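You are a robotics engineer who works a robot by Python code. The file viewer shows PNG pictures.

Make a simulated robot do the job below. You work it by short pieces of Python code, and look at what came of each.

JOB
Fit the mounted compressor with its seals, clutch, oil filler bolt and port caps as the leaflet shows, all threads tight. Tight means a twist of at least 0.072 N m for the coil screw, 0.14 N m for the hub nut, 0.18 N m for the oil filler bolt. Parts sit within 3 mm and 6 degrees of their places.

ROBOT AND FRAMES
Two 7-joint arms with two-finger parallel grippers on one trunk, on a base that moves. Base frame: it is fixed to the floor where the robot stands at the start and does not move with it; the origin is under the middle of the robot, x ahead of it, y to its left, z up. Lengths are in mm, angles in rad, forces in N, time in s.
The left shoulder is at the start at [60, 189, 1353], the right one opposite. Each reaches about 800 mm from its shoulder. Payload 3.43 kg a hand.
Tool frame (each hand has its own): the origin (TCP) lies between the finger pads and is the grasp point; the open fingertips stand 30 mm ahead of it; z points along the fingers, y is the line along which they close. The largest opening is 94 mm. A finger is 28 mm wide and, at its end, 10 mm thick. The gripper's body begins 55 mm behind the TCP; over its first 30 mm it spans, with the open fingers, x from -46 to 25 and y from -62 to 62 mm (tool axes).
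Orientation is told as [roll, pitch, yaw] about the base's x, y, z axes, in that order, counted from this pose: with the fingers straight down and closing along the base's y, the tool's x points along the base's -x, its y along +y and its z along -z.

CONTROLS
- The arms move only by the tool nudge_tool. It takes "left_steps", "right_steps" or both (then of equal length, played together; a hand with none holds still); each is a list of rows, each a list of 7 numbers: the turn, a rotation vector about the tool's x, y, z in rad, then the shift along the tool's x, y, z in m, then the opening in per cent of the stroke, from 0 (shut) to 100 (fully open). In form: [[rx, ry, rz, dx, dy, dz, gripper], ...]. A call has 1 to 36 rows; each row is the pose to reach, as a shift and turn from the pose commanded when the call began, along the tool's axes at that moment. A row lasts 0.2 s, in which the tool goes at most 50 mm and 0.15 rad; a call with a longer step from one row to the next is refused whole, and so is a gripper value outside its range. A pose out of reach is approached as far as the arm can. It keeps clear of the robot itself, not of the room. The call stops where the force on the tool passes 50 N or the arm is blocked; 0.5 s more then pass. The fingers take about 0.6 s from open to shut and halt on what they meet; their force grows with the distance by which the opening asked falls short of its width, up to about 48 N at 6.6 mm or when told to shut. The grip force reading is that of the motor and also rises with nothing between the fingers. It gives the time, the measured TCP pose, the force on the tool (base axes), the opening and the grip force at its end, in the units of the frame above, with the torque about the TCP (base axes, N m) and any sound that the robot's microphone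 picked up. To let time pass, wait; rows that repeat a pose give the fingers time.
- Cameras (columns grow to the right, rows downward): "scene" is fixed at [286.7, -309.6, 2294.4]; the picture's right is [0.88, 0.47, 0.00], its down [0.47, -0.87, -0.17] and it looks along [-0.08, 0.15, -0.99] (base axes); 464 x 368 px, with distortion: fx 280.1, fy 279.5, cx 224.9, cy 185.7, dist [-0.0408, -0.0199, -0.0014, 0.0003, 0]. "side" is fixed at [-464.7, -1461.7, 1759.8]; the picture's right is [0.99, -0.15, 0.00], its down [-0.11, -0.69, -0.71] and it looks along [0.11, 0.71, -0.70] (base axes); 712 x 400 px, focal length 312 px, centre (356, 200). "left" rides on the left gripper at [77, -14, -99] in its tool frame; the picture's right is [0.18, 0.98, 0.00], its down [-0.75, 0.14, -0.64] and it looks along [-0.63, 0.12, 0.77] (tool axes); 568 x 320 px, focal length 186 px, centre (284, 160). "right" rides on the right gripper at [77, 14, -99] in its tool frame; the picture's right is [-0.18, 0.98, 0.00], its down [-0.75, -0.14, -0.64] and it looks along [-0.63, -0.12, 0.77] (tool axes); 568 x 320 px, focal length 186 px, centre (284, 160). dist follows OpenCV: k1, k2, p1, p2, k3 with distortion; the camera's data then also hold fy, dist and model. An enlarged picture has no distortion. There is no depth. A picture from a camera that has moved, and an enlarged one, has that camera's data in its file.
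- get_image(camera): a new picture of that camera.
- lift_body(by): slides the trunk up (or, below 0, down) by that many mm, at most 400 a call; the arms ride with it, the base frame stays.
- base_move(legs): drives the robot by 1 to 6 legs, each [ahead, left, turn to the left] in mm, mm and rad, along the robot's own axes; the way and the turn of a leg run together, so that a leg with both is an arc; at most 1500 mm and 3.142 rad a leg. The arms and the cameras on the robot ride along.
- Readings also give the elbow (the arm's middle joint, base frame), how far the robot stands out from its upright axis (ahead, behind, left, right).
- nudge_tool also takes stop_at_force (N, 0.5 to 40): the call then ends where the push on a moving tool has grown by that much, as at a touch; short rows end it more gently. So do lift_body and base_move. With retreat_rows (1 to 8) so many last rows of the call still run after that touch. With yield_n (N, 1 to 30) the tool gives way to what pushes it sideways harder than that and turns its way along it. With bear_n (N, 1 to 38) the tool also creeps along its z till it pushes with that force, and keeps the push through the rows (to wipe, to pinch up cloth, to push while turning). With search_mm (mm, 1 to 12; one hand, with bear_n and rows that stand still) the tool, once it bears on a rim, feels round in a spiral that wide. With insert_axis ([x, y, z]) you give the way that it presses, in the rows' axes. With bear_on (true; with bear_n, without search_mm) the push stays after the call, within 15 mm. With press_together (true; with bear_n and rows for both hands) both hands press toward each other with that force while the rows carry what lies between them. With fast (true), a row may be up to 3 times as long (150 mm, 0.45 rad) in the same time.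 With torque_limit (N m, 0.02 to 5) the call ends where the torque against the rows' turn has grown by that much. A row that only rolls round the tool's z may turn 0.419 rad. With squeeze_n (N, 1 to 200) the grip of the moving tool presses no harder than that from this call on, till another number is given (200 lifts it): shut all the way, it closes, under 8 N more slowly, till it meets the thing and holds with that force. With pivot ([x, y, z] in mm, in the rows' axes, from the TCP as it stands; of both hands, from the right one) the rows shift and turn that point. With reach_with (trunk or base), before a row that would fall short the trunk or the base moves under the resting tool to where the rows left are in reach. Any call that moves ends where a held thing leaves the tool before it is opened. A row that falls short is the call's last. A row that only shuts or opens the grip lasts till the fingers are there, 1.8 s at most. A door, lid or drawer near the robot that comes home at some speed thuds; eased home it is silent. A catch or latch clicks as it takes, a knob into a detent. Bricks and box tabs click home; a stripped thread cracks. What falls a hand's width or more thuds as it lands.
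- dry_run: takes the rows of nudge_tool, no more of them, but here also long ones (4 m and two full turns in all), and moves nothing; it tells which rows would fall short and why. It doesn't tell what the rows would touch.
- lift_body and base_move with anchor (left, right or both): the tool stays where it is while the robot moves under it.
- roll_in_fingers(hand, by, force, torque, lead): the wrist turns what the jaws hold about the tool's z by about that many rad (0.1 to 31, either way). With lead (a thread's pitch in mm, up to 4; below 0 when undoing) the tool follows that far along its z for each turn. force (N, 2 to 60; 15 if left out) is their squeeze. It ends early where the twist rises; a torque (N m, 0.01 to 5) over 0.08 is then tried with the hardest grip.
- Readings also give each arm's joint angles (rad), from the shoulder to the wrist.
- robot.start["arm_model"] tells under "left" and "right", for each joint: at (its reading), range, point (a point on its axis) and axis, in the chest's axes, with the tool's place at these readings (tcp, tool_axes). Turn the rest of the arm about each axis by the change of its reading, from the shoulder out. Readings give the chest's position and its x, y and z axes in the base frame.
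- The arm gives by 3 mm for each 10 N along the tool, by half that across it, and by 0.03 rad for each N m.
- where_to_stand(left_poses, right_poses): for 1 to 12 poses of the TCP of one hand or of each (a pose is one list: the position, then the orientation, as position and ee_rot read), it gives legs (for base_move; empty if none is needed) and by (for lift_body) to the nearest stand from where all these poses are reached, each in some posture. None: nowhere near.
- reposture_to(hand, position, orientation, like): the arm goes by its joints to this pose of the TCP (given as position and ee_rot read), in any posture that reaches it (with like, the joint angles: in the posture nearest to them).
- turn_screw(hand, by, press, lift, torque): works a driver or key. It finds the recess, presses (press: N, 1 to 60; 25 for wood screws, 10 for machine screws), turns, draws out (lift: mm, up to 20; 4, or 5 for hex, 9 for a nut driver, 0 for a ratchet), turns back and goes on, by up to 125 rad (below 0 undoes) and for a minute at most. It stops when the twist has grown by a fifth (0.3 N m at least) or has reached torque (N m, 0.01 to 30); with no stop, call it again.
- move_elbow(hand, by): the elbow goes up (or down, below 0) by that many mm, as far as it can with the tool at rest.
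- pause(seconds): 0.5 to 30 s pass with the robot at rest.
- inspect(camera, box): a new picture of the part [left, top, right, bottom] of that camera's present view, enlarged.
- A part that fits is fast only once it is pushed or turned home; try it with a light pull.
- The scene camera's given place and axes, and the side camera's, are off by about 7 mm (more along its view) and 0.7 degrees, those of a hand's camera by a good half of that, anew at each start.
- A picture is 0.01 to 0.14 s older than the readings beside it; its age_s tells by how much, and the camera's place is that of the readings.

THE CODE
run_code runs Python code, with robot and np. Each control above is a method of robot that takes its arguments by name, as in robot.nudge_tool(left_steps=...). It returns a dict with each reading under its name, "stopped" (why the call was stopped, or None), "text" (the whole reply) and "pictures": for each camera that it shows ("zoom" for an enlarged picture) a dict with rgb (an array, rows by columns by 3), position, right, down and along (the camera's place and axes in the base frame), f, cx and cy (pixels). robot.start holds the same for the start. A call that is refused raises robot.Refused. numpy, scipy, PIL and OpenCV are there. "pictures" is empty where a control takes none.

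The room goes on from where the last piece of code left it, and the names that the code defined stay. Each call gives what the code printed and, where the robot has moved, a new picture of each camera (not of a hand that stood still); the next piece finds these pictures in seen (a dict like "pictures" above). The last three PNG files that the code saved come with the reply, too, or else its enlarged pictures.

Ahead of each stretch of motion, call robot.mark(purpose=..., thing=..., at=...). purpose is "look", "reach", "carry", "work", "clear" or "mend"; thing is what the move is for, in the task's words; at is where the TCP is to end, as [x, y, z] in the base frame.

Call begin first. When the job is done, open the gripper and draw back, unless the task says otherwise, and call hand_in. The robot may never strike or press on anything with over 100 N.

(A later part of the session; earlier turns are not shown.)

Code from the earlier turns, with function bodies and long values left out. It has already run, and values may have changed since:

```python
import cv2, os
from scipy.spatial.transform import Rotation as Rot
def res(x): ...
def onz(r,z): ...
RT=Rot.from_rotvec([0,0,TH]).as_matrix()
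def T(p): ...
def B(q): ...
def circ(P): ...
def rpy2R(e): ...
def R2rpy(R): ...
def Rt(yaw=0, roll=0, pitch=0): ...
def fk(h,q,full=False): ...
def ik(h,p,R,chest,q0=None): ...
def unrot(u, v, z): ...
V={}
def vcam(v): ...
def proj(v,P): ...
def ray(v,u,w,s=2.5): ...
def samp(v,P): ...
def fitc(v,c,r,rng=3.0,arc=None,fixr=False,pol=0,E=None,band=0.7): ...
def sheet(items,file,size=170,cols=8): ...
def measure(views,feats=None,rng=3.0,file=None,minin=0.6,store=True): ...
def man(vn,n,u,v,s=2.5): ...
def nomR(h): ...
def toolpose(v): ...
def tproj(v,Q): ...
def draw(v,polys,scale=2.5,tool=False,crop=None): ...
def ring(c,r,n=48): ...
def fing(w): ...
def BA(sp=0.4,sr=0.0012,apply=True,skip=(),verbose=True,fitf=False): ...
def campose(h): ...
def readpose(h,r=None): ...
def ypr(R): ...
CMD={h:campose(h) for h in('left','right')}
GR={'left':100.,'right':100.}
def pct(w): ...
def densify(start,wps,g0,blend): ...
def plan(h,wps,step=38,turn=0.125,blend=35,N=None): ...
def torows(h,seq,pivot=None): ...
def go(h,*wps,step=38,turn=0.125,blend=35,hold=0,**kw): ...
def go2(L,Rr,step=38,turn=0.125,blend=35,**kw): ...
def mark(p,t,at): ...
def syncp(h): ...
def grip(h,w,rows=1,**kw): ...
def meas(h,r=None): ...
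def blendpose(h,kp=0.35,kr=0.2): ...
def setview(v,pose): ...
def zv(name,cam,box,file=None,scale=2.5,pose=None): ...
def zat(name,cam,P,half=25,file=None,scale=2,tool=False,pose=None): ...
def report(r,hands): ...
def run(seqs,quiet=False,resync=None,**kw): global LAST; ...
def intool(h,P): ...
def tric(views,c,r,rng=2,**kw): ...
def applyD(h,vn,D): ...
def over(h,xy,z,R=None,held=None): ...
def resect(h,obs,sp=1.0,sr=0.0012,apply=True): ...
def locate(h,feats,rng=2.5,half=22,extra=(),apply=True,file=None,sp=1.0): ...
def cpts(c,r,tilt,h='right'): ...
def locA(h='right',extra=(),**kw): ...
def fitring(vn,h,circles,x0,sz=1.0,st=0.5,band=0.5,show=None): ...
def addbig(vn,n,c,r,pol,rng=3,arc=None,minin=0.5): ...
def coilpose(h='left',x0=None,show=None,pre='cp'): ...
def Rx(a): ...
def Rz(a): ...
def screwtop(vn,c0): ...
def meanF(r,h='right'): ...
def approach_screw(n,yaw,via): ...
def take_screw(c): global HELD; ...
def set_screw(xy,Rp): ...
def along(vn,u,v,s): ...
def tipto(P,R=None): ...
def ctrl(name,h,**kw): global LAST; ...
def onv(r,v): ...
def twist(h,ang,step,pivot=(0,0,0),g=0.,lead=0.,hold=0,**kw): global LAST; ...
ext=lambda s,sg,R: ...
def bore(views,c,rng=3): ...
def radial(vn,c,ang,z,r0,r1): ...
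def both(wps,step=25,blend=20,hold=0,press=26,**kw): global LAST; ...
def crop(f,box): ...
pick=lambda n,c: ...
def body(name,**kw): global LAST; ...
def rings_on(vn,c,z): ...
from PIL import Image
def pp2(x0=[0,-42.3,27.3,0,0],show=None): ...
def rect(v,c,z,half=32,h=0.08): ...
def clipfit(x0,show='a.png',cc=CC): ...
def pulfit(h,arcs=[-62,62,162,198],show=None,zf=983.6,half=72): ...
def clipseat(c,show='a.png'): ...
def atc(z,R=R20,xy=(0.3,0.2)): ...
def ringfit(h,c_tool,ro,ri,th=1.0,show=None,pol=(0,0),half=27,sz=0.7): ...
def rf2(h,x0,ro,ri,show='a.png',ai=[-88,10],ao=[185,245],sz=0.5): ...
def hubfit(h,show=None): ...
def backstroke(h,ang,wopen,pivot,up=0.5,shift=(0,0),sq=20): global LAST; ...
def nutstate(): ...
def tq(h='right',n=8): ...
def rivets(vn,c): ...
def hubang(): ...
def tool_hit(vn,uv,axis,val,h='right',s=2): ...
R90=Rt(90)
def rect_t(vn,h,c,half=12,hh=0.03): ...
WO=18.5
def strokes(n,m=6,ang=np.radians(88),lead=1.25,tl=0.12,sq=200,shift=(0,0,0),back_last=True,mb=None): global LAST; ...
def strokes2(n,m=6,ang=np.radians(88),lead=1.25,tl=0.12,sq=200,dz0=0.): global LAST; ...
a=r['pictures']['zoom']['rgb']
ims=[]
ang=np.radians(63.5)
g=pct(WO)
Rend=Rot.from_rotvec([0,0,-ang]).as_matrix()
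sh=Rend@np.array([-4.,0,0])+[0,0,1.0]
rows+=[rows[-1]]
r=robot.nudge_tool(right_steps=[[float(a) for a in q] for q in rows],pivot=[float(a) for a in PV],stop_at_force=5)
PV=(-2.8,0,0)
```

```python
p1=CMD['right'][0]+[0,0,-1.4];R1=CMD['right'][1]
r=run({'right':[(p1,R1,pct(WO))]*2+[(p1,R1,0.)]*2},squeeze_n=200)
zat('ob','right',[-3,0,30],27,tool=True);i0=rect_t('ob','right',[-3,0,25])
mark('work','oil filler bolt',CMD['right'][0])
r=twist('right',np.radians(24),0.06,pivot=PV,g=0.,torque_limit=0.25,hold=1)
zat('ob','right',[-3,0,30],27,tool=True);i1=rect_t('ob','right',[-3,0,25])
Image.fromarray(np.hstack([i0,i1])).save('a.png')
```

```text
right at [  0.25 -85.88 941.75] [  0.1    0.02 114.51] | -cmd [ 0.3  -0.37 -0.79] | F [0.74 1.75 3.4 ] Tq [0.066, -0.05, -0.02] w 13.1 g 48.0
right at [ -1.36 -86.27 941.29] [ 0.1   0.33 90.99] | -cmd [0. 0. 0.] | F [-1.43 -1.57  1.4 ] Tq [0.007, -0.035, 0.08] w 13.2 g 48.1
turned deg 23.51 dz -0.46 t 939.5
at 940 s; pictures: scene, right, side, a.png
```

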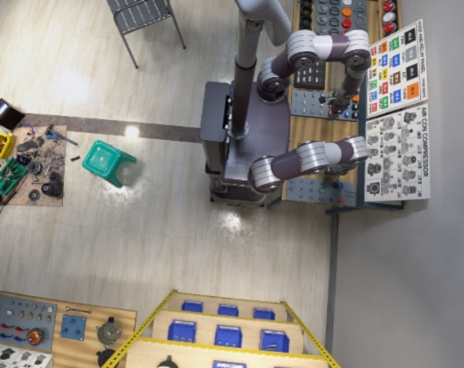

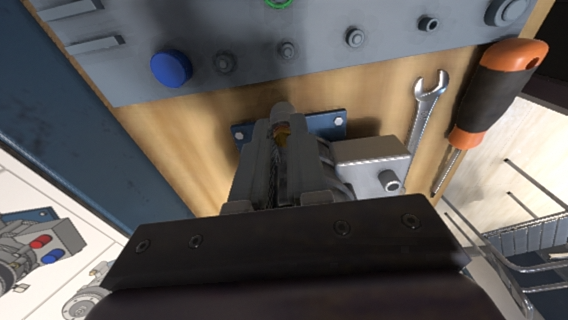

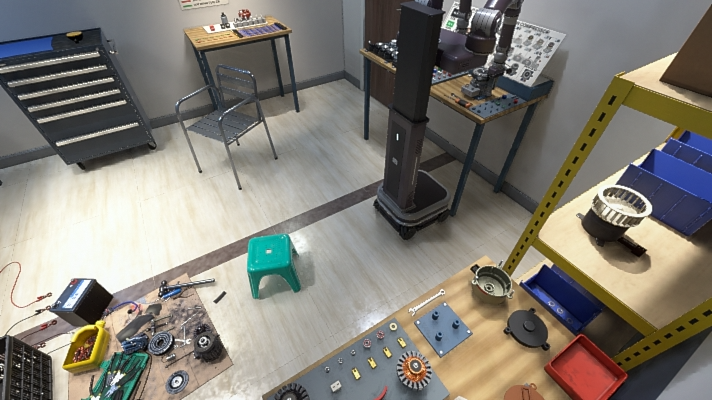

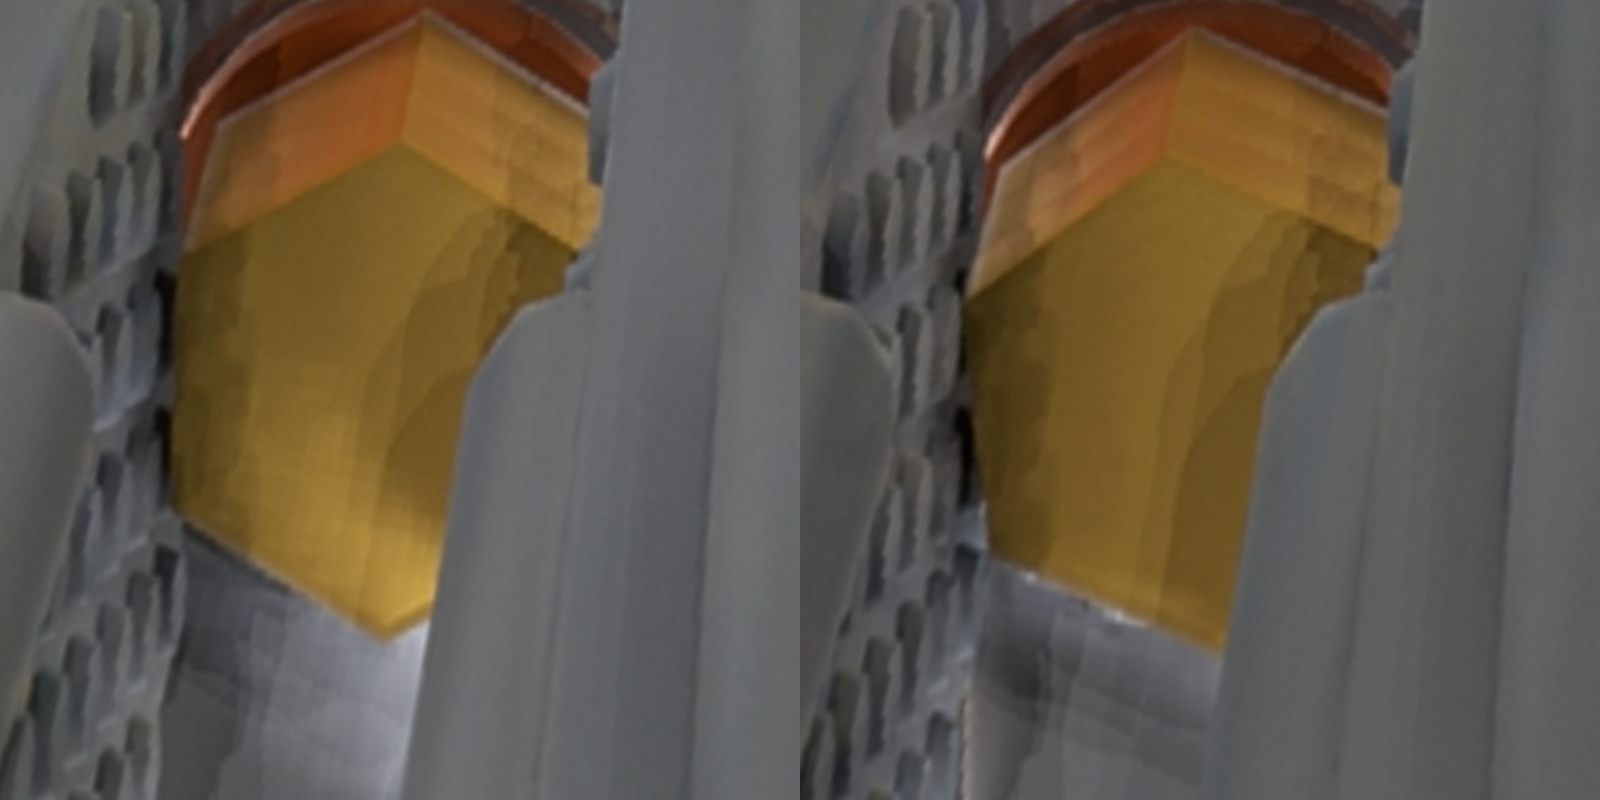

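```python
i0=i1
r=twist('right',np.radians(26),0.16,pivot=PV,g=0.,torque_limit=0.22)
zat('ob','right',[-3,0,30],27,tool=True);i1=rect_t('ob','right',[-3,0,25])
Image.fromarray(np.hstack([i0,i1])).save('a.png')
```

```text
right at [ -2.2  -86.18 942.24] [ 0.11  0.13 64.73] | -cmd [0. 0. 0.] | F [ 0.35  2.35 -2.5 ] Tq [-0.001, 0.022, 0.09] w 13.2 g 47.7
turned deg 26.26 dz 0.95 t 940.8
at 941 s; pictures: scene, right, side, a.png
```

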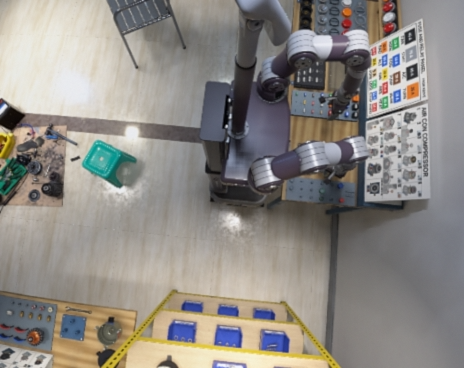

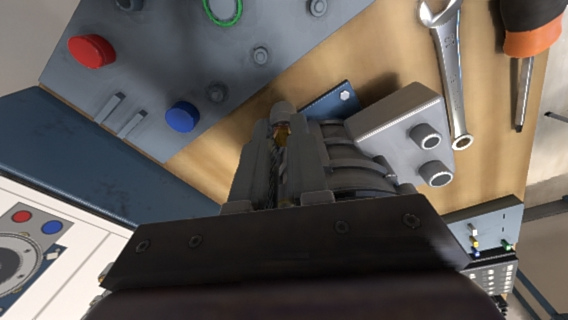

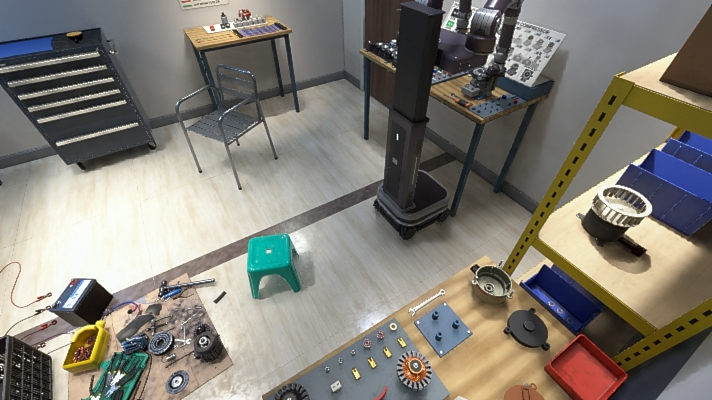

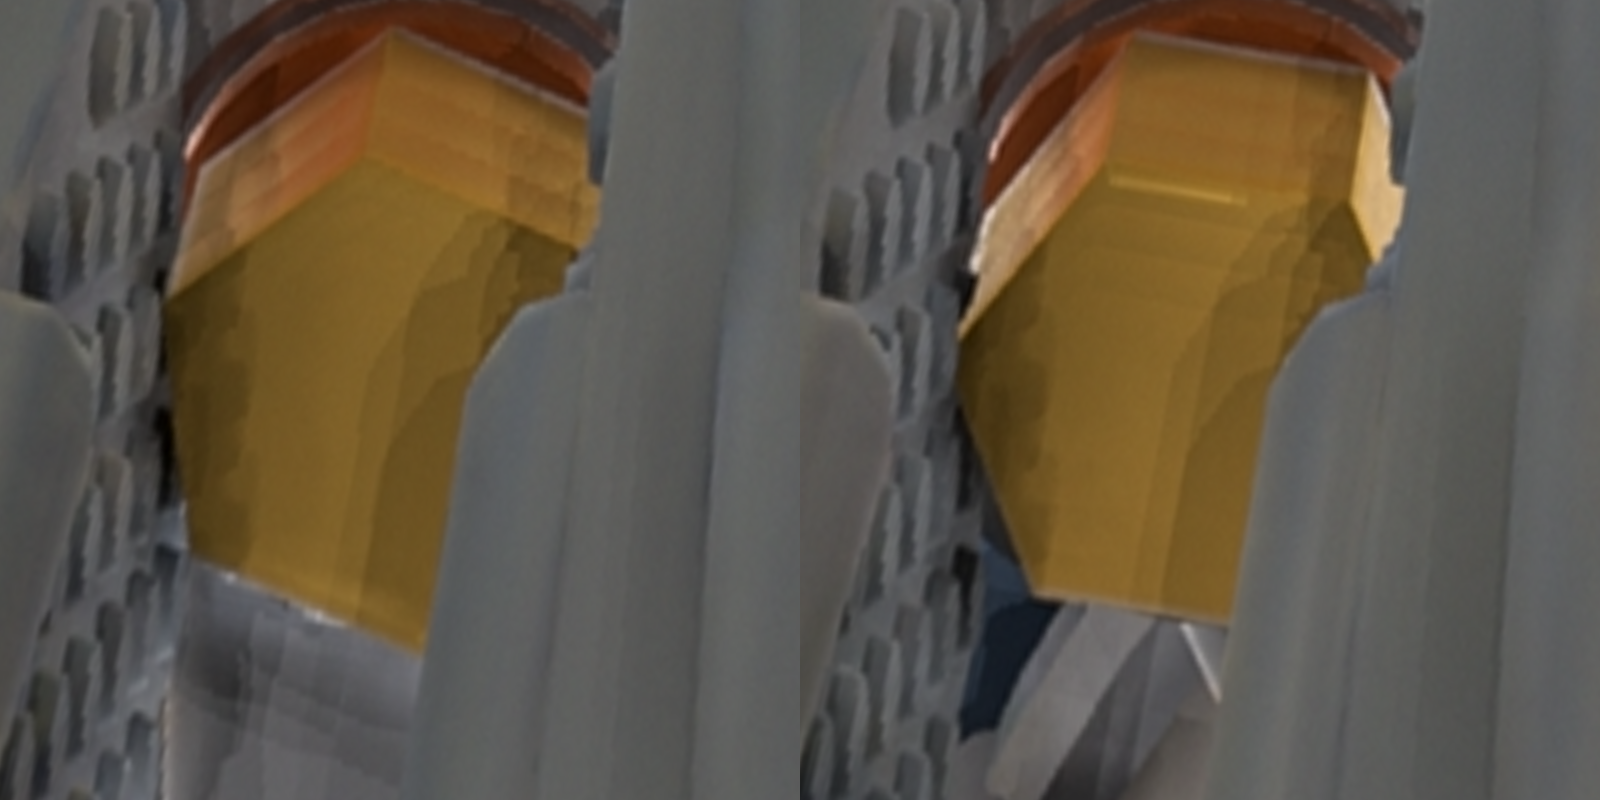

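```python
def hexang(vn='ob',c=[-3,0,25]):
    im=rect_t(vn,'right',c,half=12,hh=0.04).astype(np.float32)
    m=((im[...,0]-im[...,2])/(im.sum(-1)+1)>0.2)&(im[...,1]/(im[...,0]+1)>0.62)
    m=cv2.GaussianBlur(m.astype(np.float32),(0,0),3);gx=cv2.Sobel(m,cv2.CV_32F,1,0);gy=cv2.Sobel(m,cv2.CV_32F,0,1)
    Y,X=np.mgrid[:600,:600];w=np.hypot(gx,gy)*((Y>330)&(X<300)&(X>150)&(np.hypot(X-300,Y-300)<230))
    a=np.angle((w*np.exp(6j*np.arctan2(gy,gx))).sum())/6
    return np.degrees(a)
print('hex in tool',hexang(),'yaw',ypr(CMD['right'][1])[2])
ang=np.radians(48);g=pct(WO)
rows=[[0,0,0,0,0,0,g]]+[[0,0,-ang*i/4,0,0,0.0003*i/4,g] for i in range(1,5)];rows+=[rows[-1],rows[-1][:6]+[0.],rows[-1][:6]+[0.]]
r=robot.nudge_tool(right_steps=[[float(a) for a in q] for q in rows],pivot=[float(a) for a in PV]);LAST=r;GR['right']=0.;CMD['right']=meas('right');report(r,['right'])
zat('ob','right',[-3,0,30],27,tool=True);i0=rect_t('ob','right',[-3,0,25]);print('hex in tool',hexang())
r=twist('right',np.radians(22),0.08,pivot=PV,g=0.,torque_limit=0.2)
zat('ob','right',[-3,0,30],27,tool=True);i1=rect_t('ob','right',[-3,0,25]);print('hex in tool',hexang())
Image.fromarray(np.hstack([i0,i1])).save('a.png')
```

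```text
hex in tool -21.373491 yaw 64.73113078641425
right at [ -0.65 -84.88 941.31] [  0.19   0.16 112.6 ] | -cmd [0. 0. 0.] | F [-3.17 -3.11  9.5 ] Tq [0.088, -0.124, 0.09] w 12.8 g 48.1
hex in tool 27.176674
right at [ -1.16 -85.35 941.74] [ 0.01  0.16 90.71] | -cmd [0. 0. 0.] | F [-3.73  0.93 10.5 ] Tq [0.092, -0.115, 0.06] w 12.9 g 47.7
turned deg 21.89 dz 0.44 t 945.4
hex in tool 6.4406815
at 945 s; pictures: scene, right, side, a.png
```

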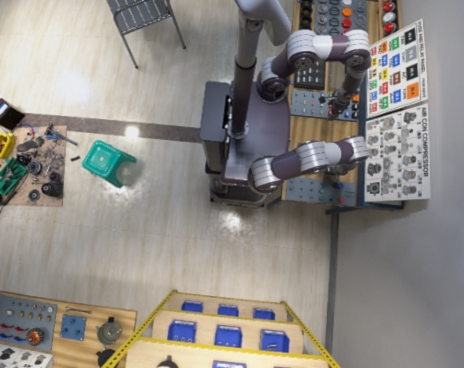

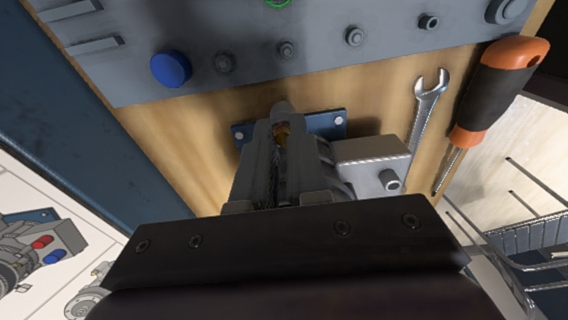

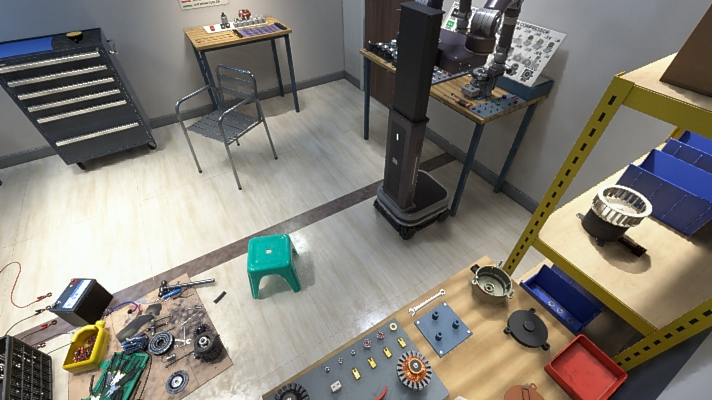

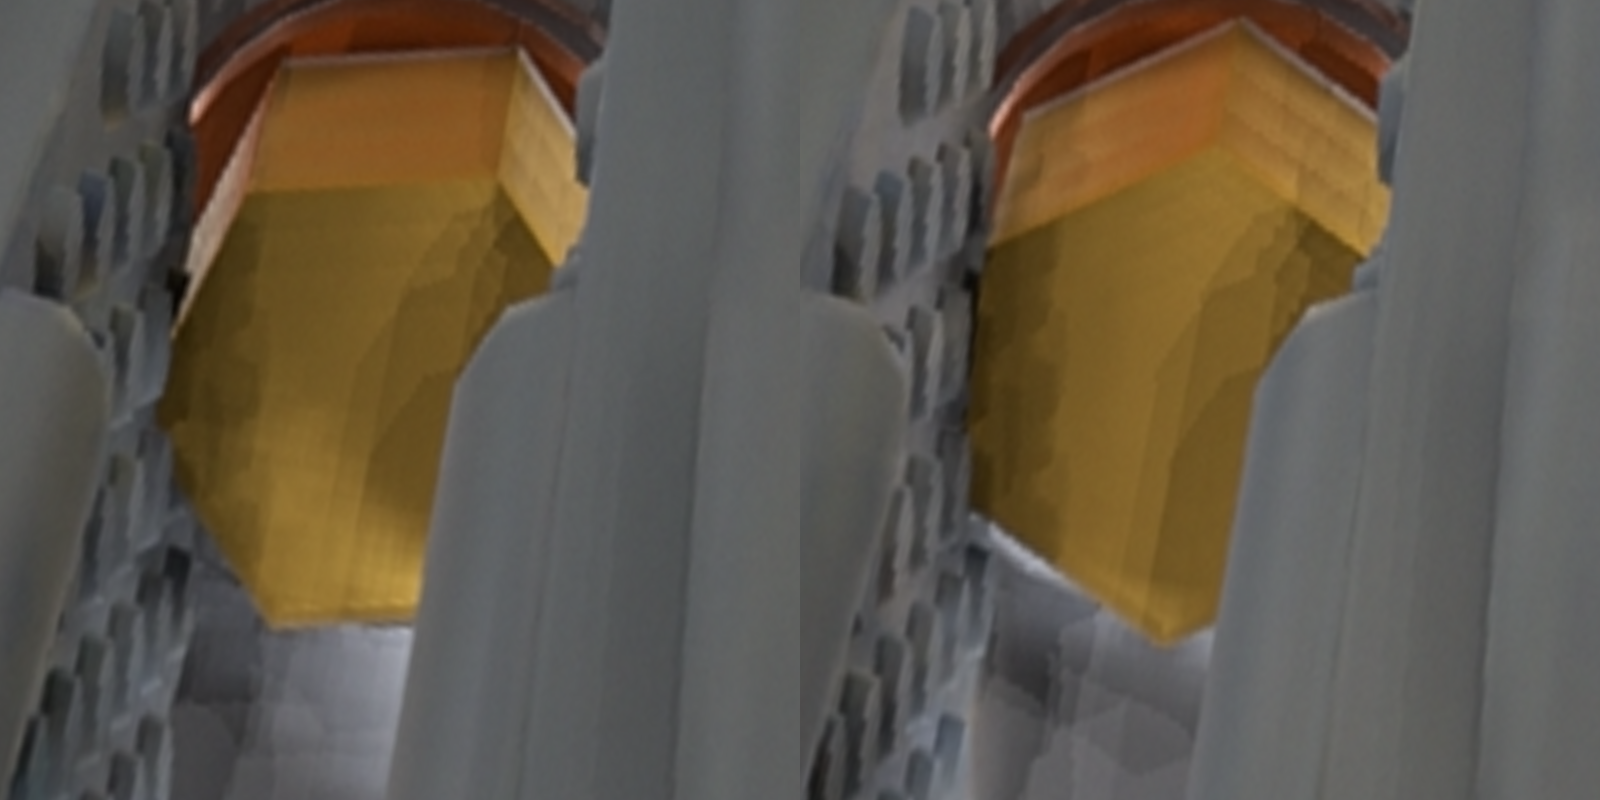

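```python
ang=np.radians(20);g=pct(WO)
rows=[[0,0,0,0,0,-0.0025,0.],[0,0,0,0,0,-0.003,g]]+[[0,0,-ang*i/2,0,0,-0.0035,g] for i in range(1,3)];rows+=[rows[-1]]
r=robot.nudge_tool(right_steps=[[float(a) for a in q] for q in rows],pivot=[float(a) for a in PV]);LAST=r;GR['right']=g;CMD['right']=meas('right');report(r,['right'])
zat('ob','right',[-3,0,30],27,'b.png',tool=True);i0=rect_t('ob','right',[-3,0,25]);print('hex in tool',hexang())
Image.fromarray(i0).save('a.png')
```

```text
right at [ -0.15 -86.36 944.85] [  0.21   0.1  110.73] | -cmd [0. 0. 0.] | F [ 0.56  0.3  -0.1 ] Tq [0.005, -0.013, -0.02] w 18.9 g 0.0
hex in tool 25.84195
at 947 s; pictures: scene, right, side, b.png, a.png
```

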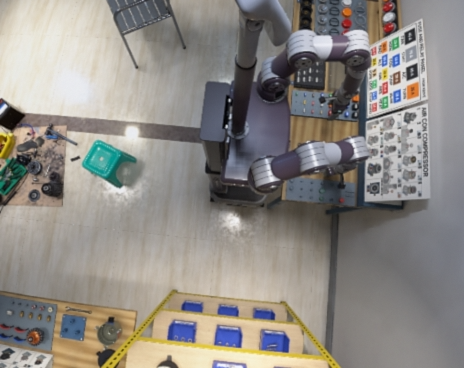

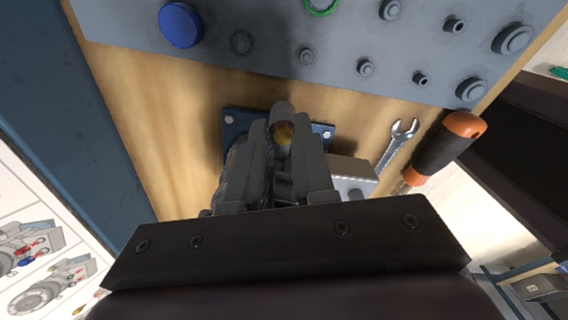

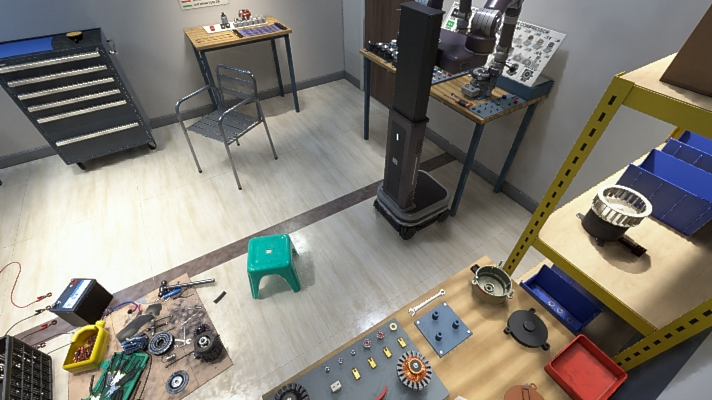

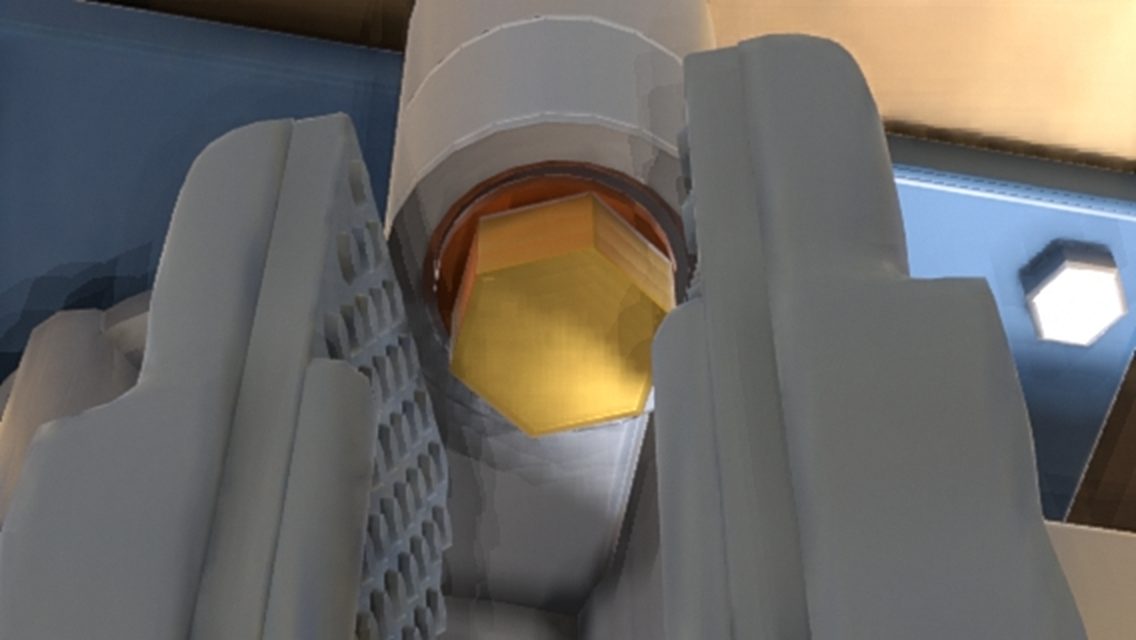

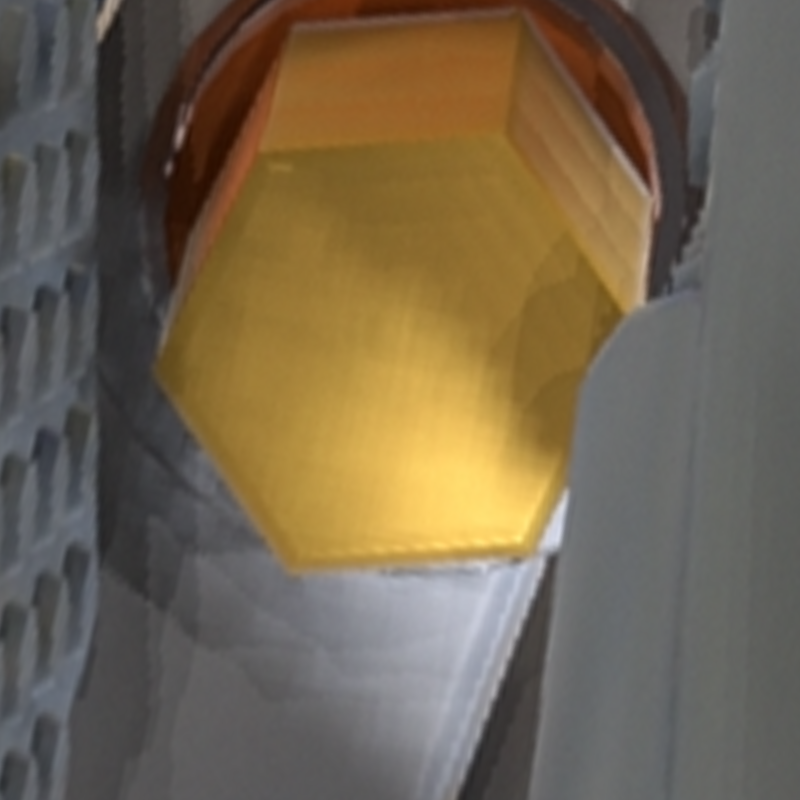

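```python
p1=CMD['right'][0]+[0,0,-1.3];R1=CMD['right'][1]
r=run({'right':[(p1,R1,pct(WO))]*2+[(p1,R1,0.)]*2},squeeze_n=200)
def bolt_angle():
    zat('ob','right',[-3,0,30],27,tool=True);a=hexang();y=ypr(meas('right')[1])[2];b=(y-a)%60;print('  hex in tool',round(float(a),1),'bolt angle',round(float(b),1));return b
bolt_angle()
for tl in [0.17,0.21,0.25]:
    r=twist('right',np.radians(12),0.07,pivot=PV,g=0.,torque_limit=tl);print(tl,bool(r['stopped']));bolt_angle()
    if not r['stopped']: break
```

```text
right at [ -0.67 -85.   943.94] [  0.23   0.14 110.57] | -cmd [-0.52  1.36  0.39] | F [-1.21 -0.03  0.3 ] Tq [0.103, -0.141, 0.0] w 12.7 g 47.5
  hex in tool 26.1 bolt angle 24.5
right at [ -0.57 -85.5  943.37] [ 0.16  0.1  98.79] | -cmd [0. 0. 0.] | F [ 0.17 -0.62 -0.2 ] Tq [-0.009, 0.004, 0.17] w 13.3 g 47.7
turned deg 11.78 dz -0.57 t 949.0
0.17 False
  hex in tool 14.2 bolt angle 24.6
at 949 s; pictures: scene, right, side, 1856_zoom.png, 1864_zoom.png
```

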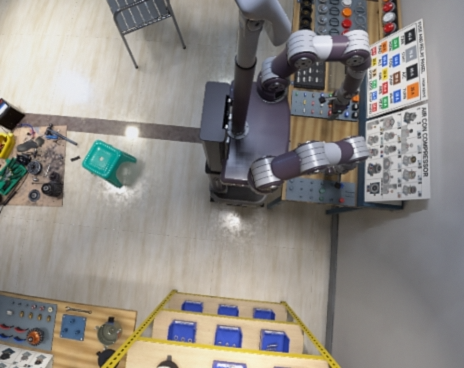

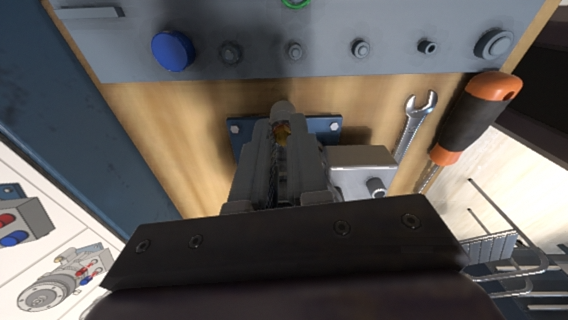

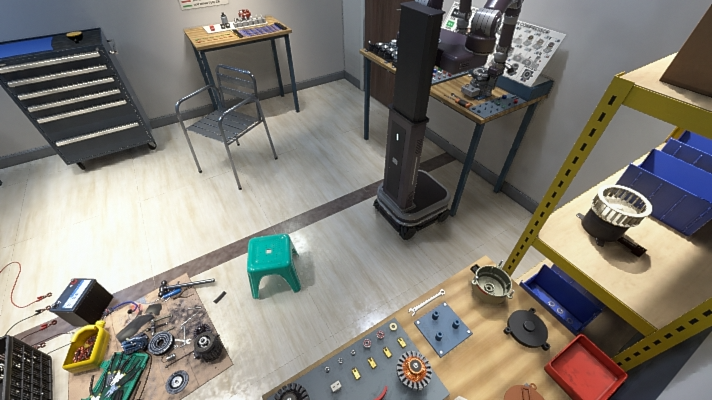

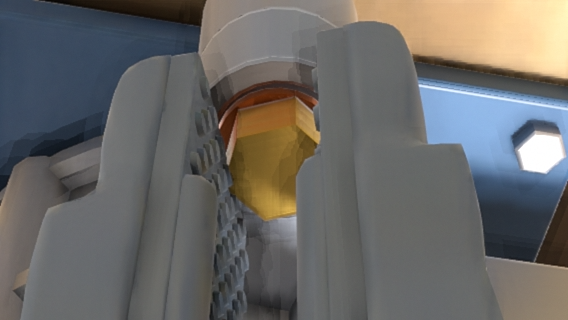

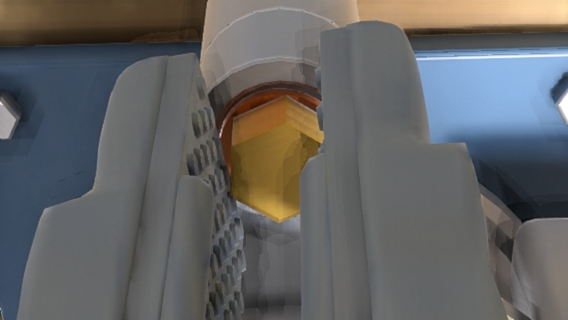

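```python
zat('sp1','right',[-141,-55,853],48,'a.png')
zat('sp2','scene',[-141,0,853],22,'b.png')
r=robot.inspect(camera='side',box=[440,75,490,115]);a=r['pictures']['zoom']['rgb']
Image.fromarray(a).resize((a.shape[1]*2,a.shape[0]*2),Image.LANCZOS).save('c.png')
# older views that show the spanner
for k,v in V.items():
    if k.startswith('_'): continue
    try:
        uv=proj(k,np.array([[-141,-80,853],[-141,72,858]]));H,W=v['rgb'].shape[:2];o,Rc=vcam(v)
        dep=(np.array([[-141,-80,853],[-141,72,858]])-o)@Rc[:,2]
        ok=(uv[:,0]>0)&(uv[:,0]<W)&(uv[:,1]>0)&(uv[:,1]<H)&(dep>0)
        if ok.any(): print(k,ok,(v['f']/dep).round(2),o.round(0))
    except Exception as e: pass
```

```text
R1c [ True False] [2.11 2.25] [-159.  -97. 1301.]
S0a [ True False] [1.12 1.1 ] [-488. -418. 2309.]
S0b [ True  True] [1.11 1.1 ] [-488. -418. 2309.]
D0 [ True  True] [1.02 0.97] [-1625. -1178.  1762.]
L0a [ True False] [1.23 1.29] [-295.   59. 1281.]
L0b [ True False] [1.69 1.78] [-295.   59. 1281.]
R0a [ True False] [1.21 1.39] [-412. -190. 1302.]
L0c [False  True] [1.69 1.78] [-295.   59. 1281.]
R0b [False  True] [1.9  2.18] [-412. -190. 1302.]
t [False  True] [1.68 3.51] [-208.   70.  981.]
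R4b [ True False] [1.27 1.93] [ -43.   63. 1123.]
R8b [ True False] [2.45 3.68] [-235. -130. 1017.]
D19 [ True  True] [1.02 0.97] [-1625. -1178.  1762.]
S19 [ True False] [1.11 1.09] [-488. -418. 2309.]
D20 [ True  True] [1.02 0.97] [-1625. -1178.  1762.]
L25 [ True  True] [1.39 2.35] [-207.   61. 1046.]
L26 [False  True] [1.69 3.58] [-208.   71.  979.]
R27 [ True  True] [1.25 1.32] [-219.   -4. 1296.]
D27 [ True  True] [0.75 0.71] [-1625. -1178.  1762.]
D31 [ True  True] [1.02 0.97] [-1625. -1178.  1762.]
R32 [ True  True] [1.5  1.61] [-221.   -5. 1208.]
L33 [ True  True] [1.06 1.45] [-164.  300. 1026.]
R33 [False  True] [5.34 2.39] [-161.    2. 1015.]
L33b [False  True] [2.21 3.01] [-164.  300. 1026.]
D34 [ True  True] [1.02 0.97] [-1625. -1178.  1762.]
L35 [ True False] [1.3 1.9] [ -17.  127. 1132.]
R35 [False  True] [1.85 1.26] [ -14. -116. 1122.]
D36b [ True  True] [1.02 0.97] [-1625. -1178.  1762.]
S36 [ True  True] [0.45 0.45] [-488. -418. 2309.]
S37 [ True  True] [0.32 0.32] [-488. -418. 2309.]
S38 [ True  True] [0.64 0.63] [-488. -418. 2309.]
pp [ True False] [1.64 2.5 ] [ -40.   64. 1125.]
rail [ True False] [0.91 1.39] [ -40.   64. 1125.]
full [ True  True] [0.65 0.5 ] [  68. -286. 1004.]
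sp1 [ True False] [3.31 2.21] [  -3. -160. 1034.]
sp2 [ True  True] [1.56 1.54] [-488. -418. 2309.]
at 949 s; pictures: a.png, b.png, c.png
```

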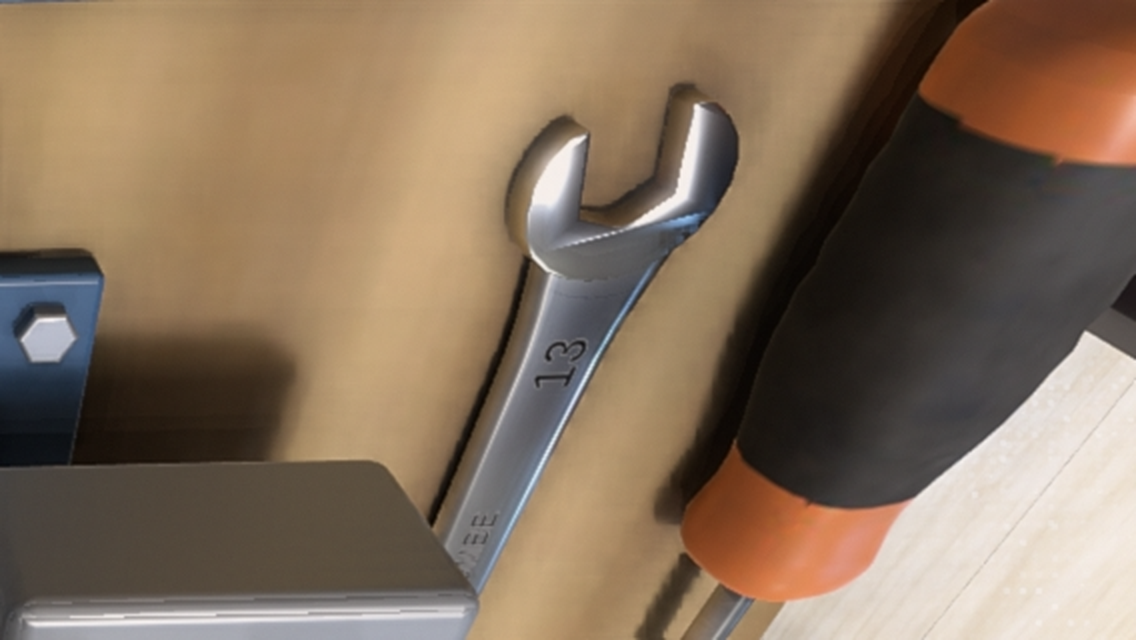

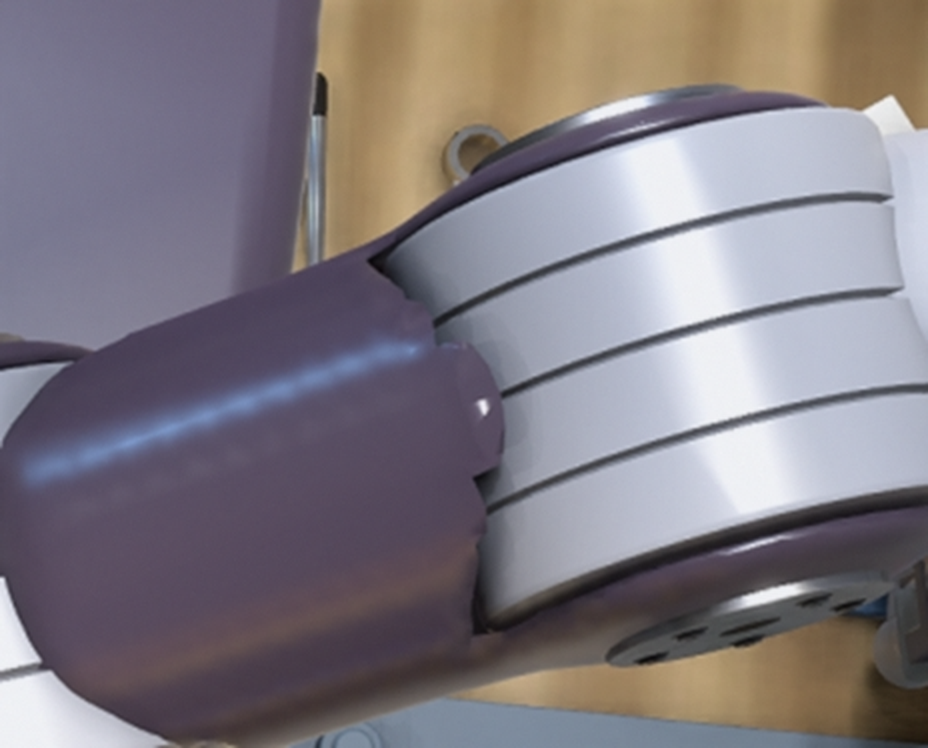

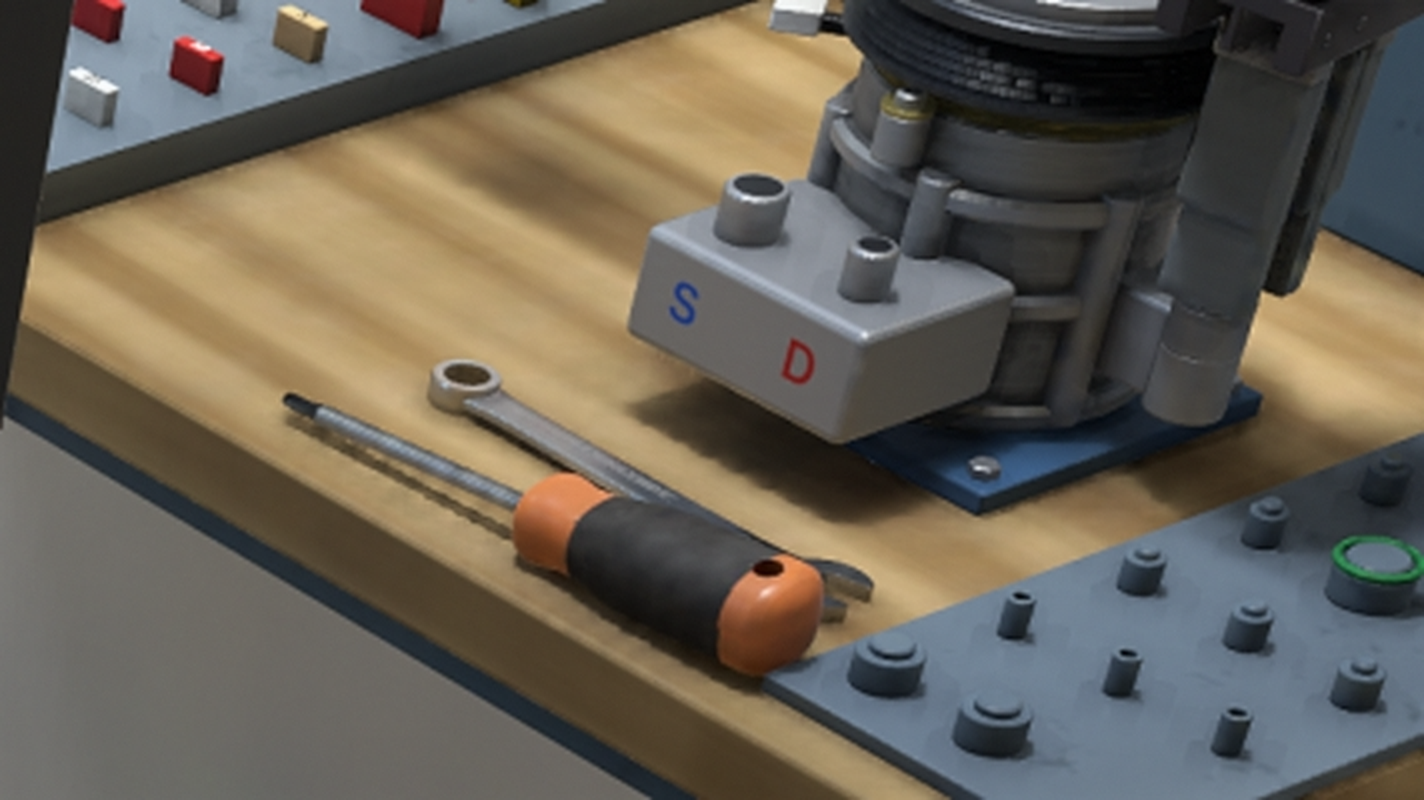

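```python
def rect2(v,u0,u1,v0,v1,z,h=0.15):
    U=np.arange(u1,u0,-h);W=np.arange(v1,v0,-h);Y,X=np.meshgrid(W,U)
    im,uv=samp(V[v],np.stack([X,Y,np.full_like(X,z)],-1));return np.clip(im,0,255).astype(np.uint8)
A=[rect2('R32',-175,-110,-100,100,855),rect2('L25',-175,-110,-100,100,855)]
Image.fromarray(np.vstack(A)).save('a.png')
B_=[rect2('R33',-165,-120,-100,-50,855.0,0.07),rect2('sp1',-165,-120,-100,-50,855.0,0.07)]
Image.fromarray(np.hstack(B_)).save('b.png')
C_=[rect2('L26',-165,-120,45,95,858,0.07),rect2('R33',-165,-120,45,95,858,0.07)]
Image.fromarray(np.hstack(C_)).save('c.png')
```

```text
at 949 s; pictures: a.png, b.png, c.png
```

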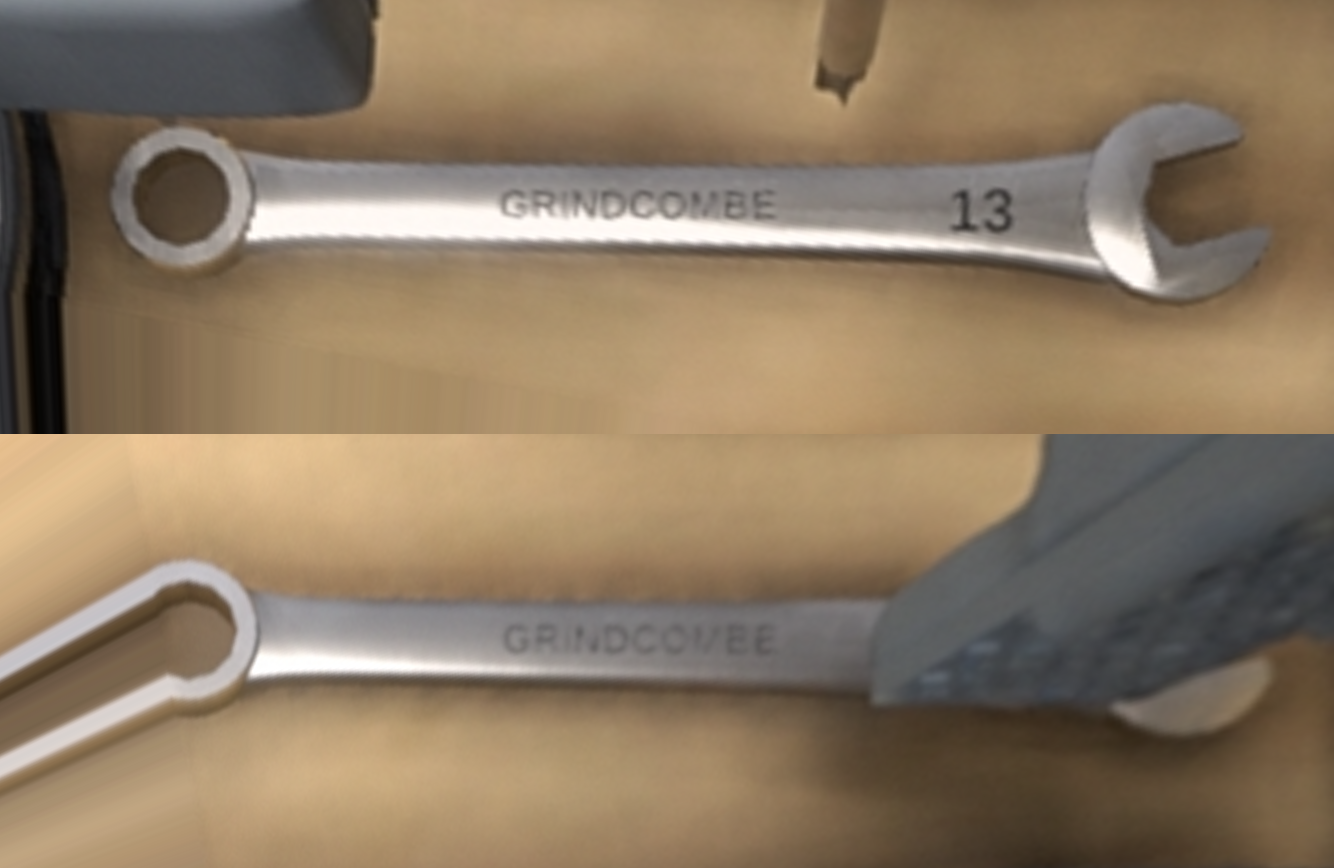

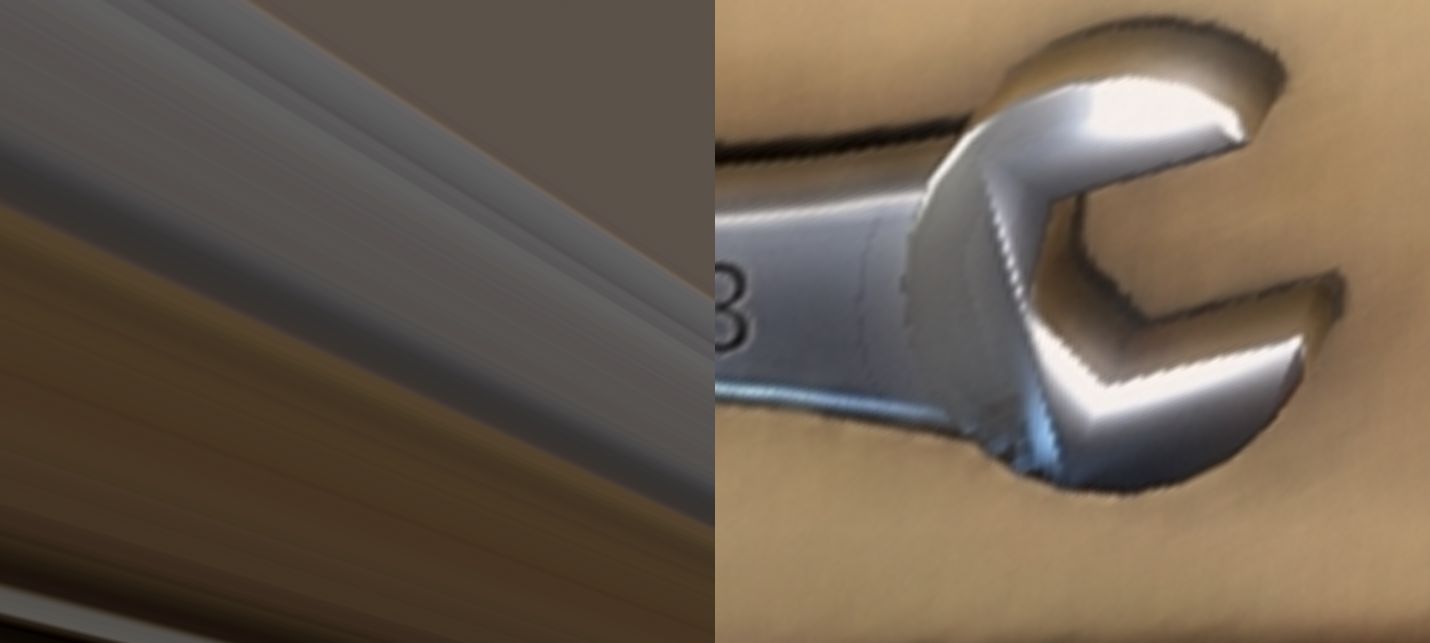

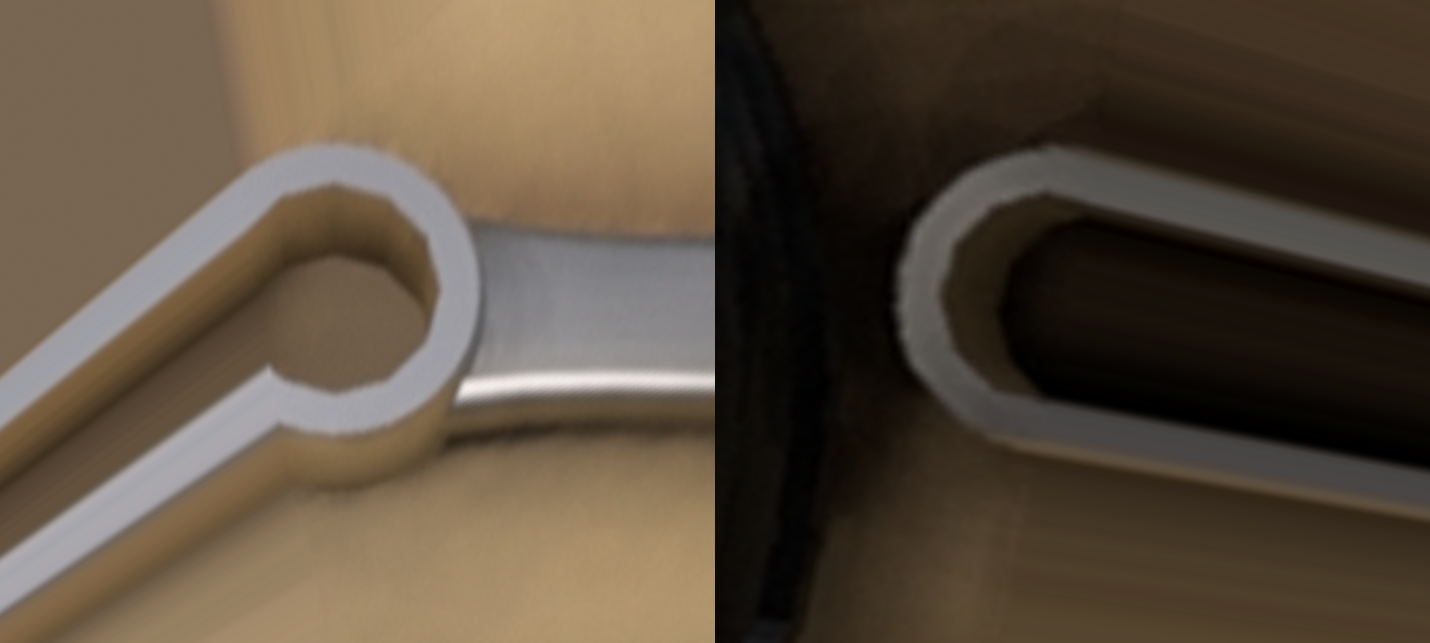

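```python
mark('clear','oil filler bolt',CMD['right'][0]+[0,-15,15])
grip('right',20,rows=2)
zat('ob','right',[-3,0,30],27,tool=True);print('bolt angle',(ypr(CMD['right'][1])[2]-hexang())%60)
p0=CMD['right'][0].copy()
psp=np.array([-140.6,-22.5,880.6])
mark('reach','spanner',psp)
r=go('right',(p0+[0,-2,14],CMD['right'][1],pct(21)),([-30,-112,968],Rt(95),pct(21)),([-125,-80,962],R90,pct(21)),(psp+[-1,-6,55],R90,pct(21)),(psp+[0,0,16],R90,pct(21)),step=32,blend=18)
zv('sp3','right',[170,0,400,130],'a.png',2)
Image.fromarray(rect2('sp3',-165,-116,-100,-30,855.2,0.06)).save('b.png')
```

```text
right at [ -0.29 -85.59 943.71] [ 0.25  0.2  98.7 ] | -cmd [ 0.28 -0.09  0.33] | F [-0.08 -0.18  0.2 ] Tq [0.013, 0.005, -0.01] w 20.6 g 0.2
bolt angle 24.509940042435076
right at [-140.81  -21.83  896.45] [ 0.17  0.09 89.83] | -cmd [-0.21  0.67 -0.15] | F [-0.15  0.17  0.7 ] Tq [0.016, -0.039, -0.01] w 20.6 g 0.1
at 952 s; pictures: scene, right, side, a.png, b.png
```

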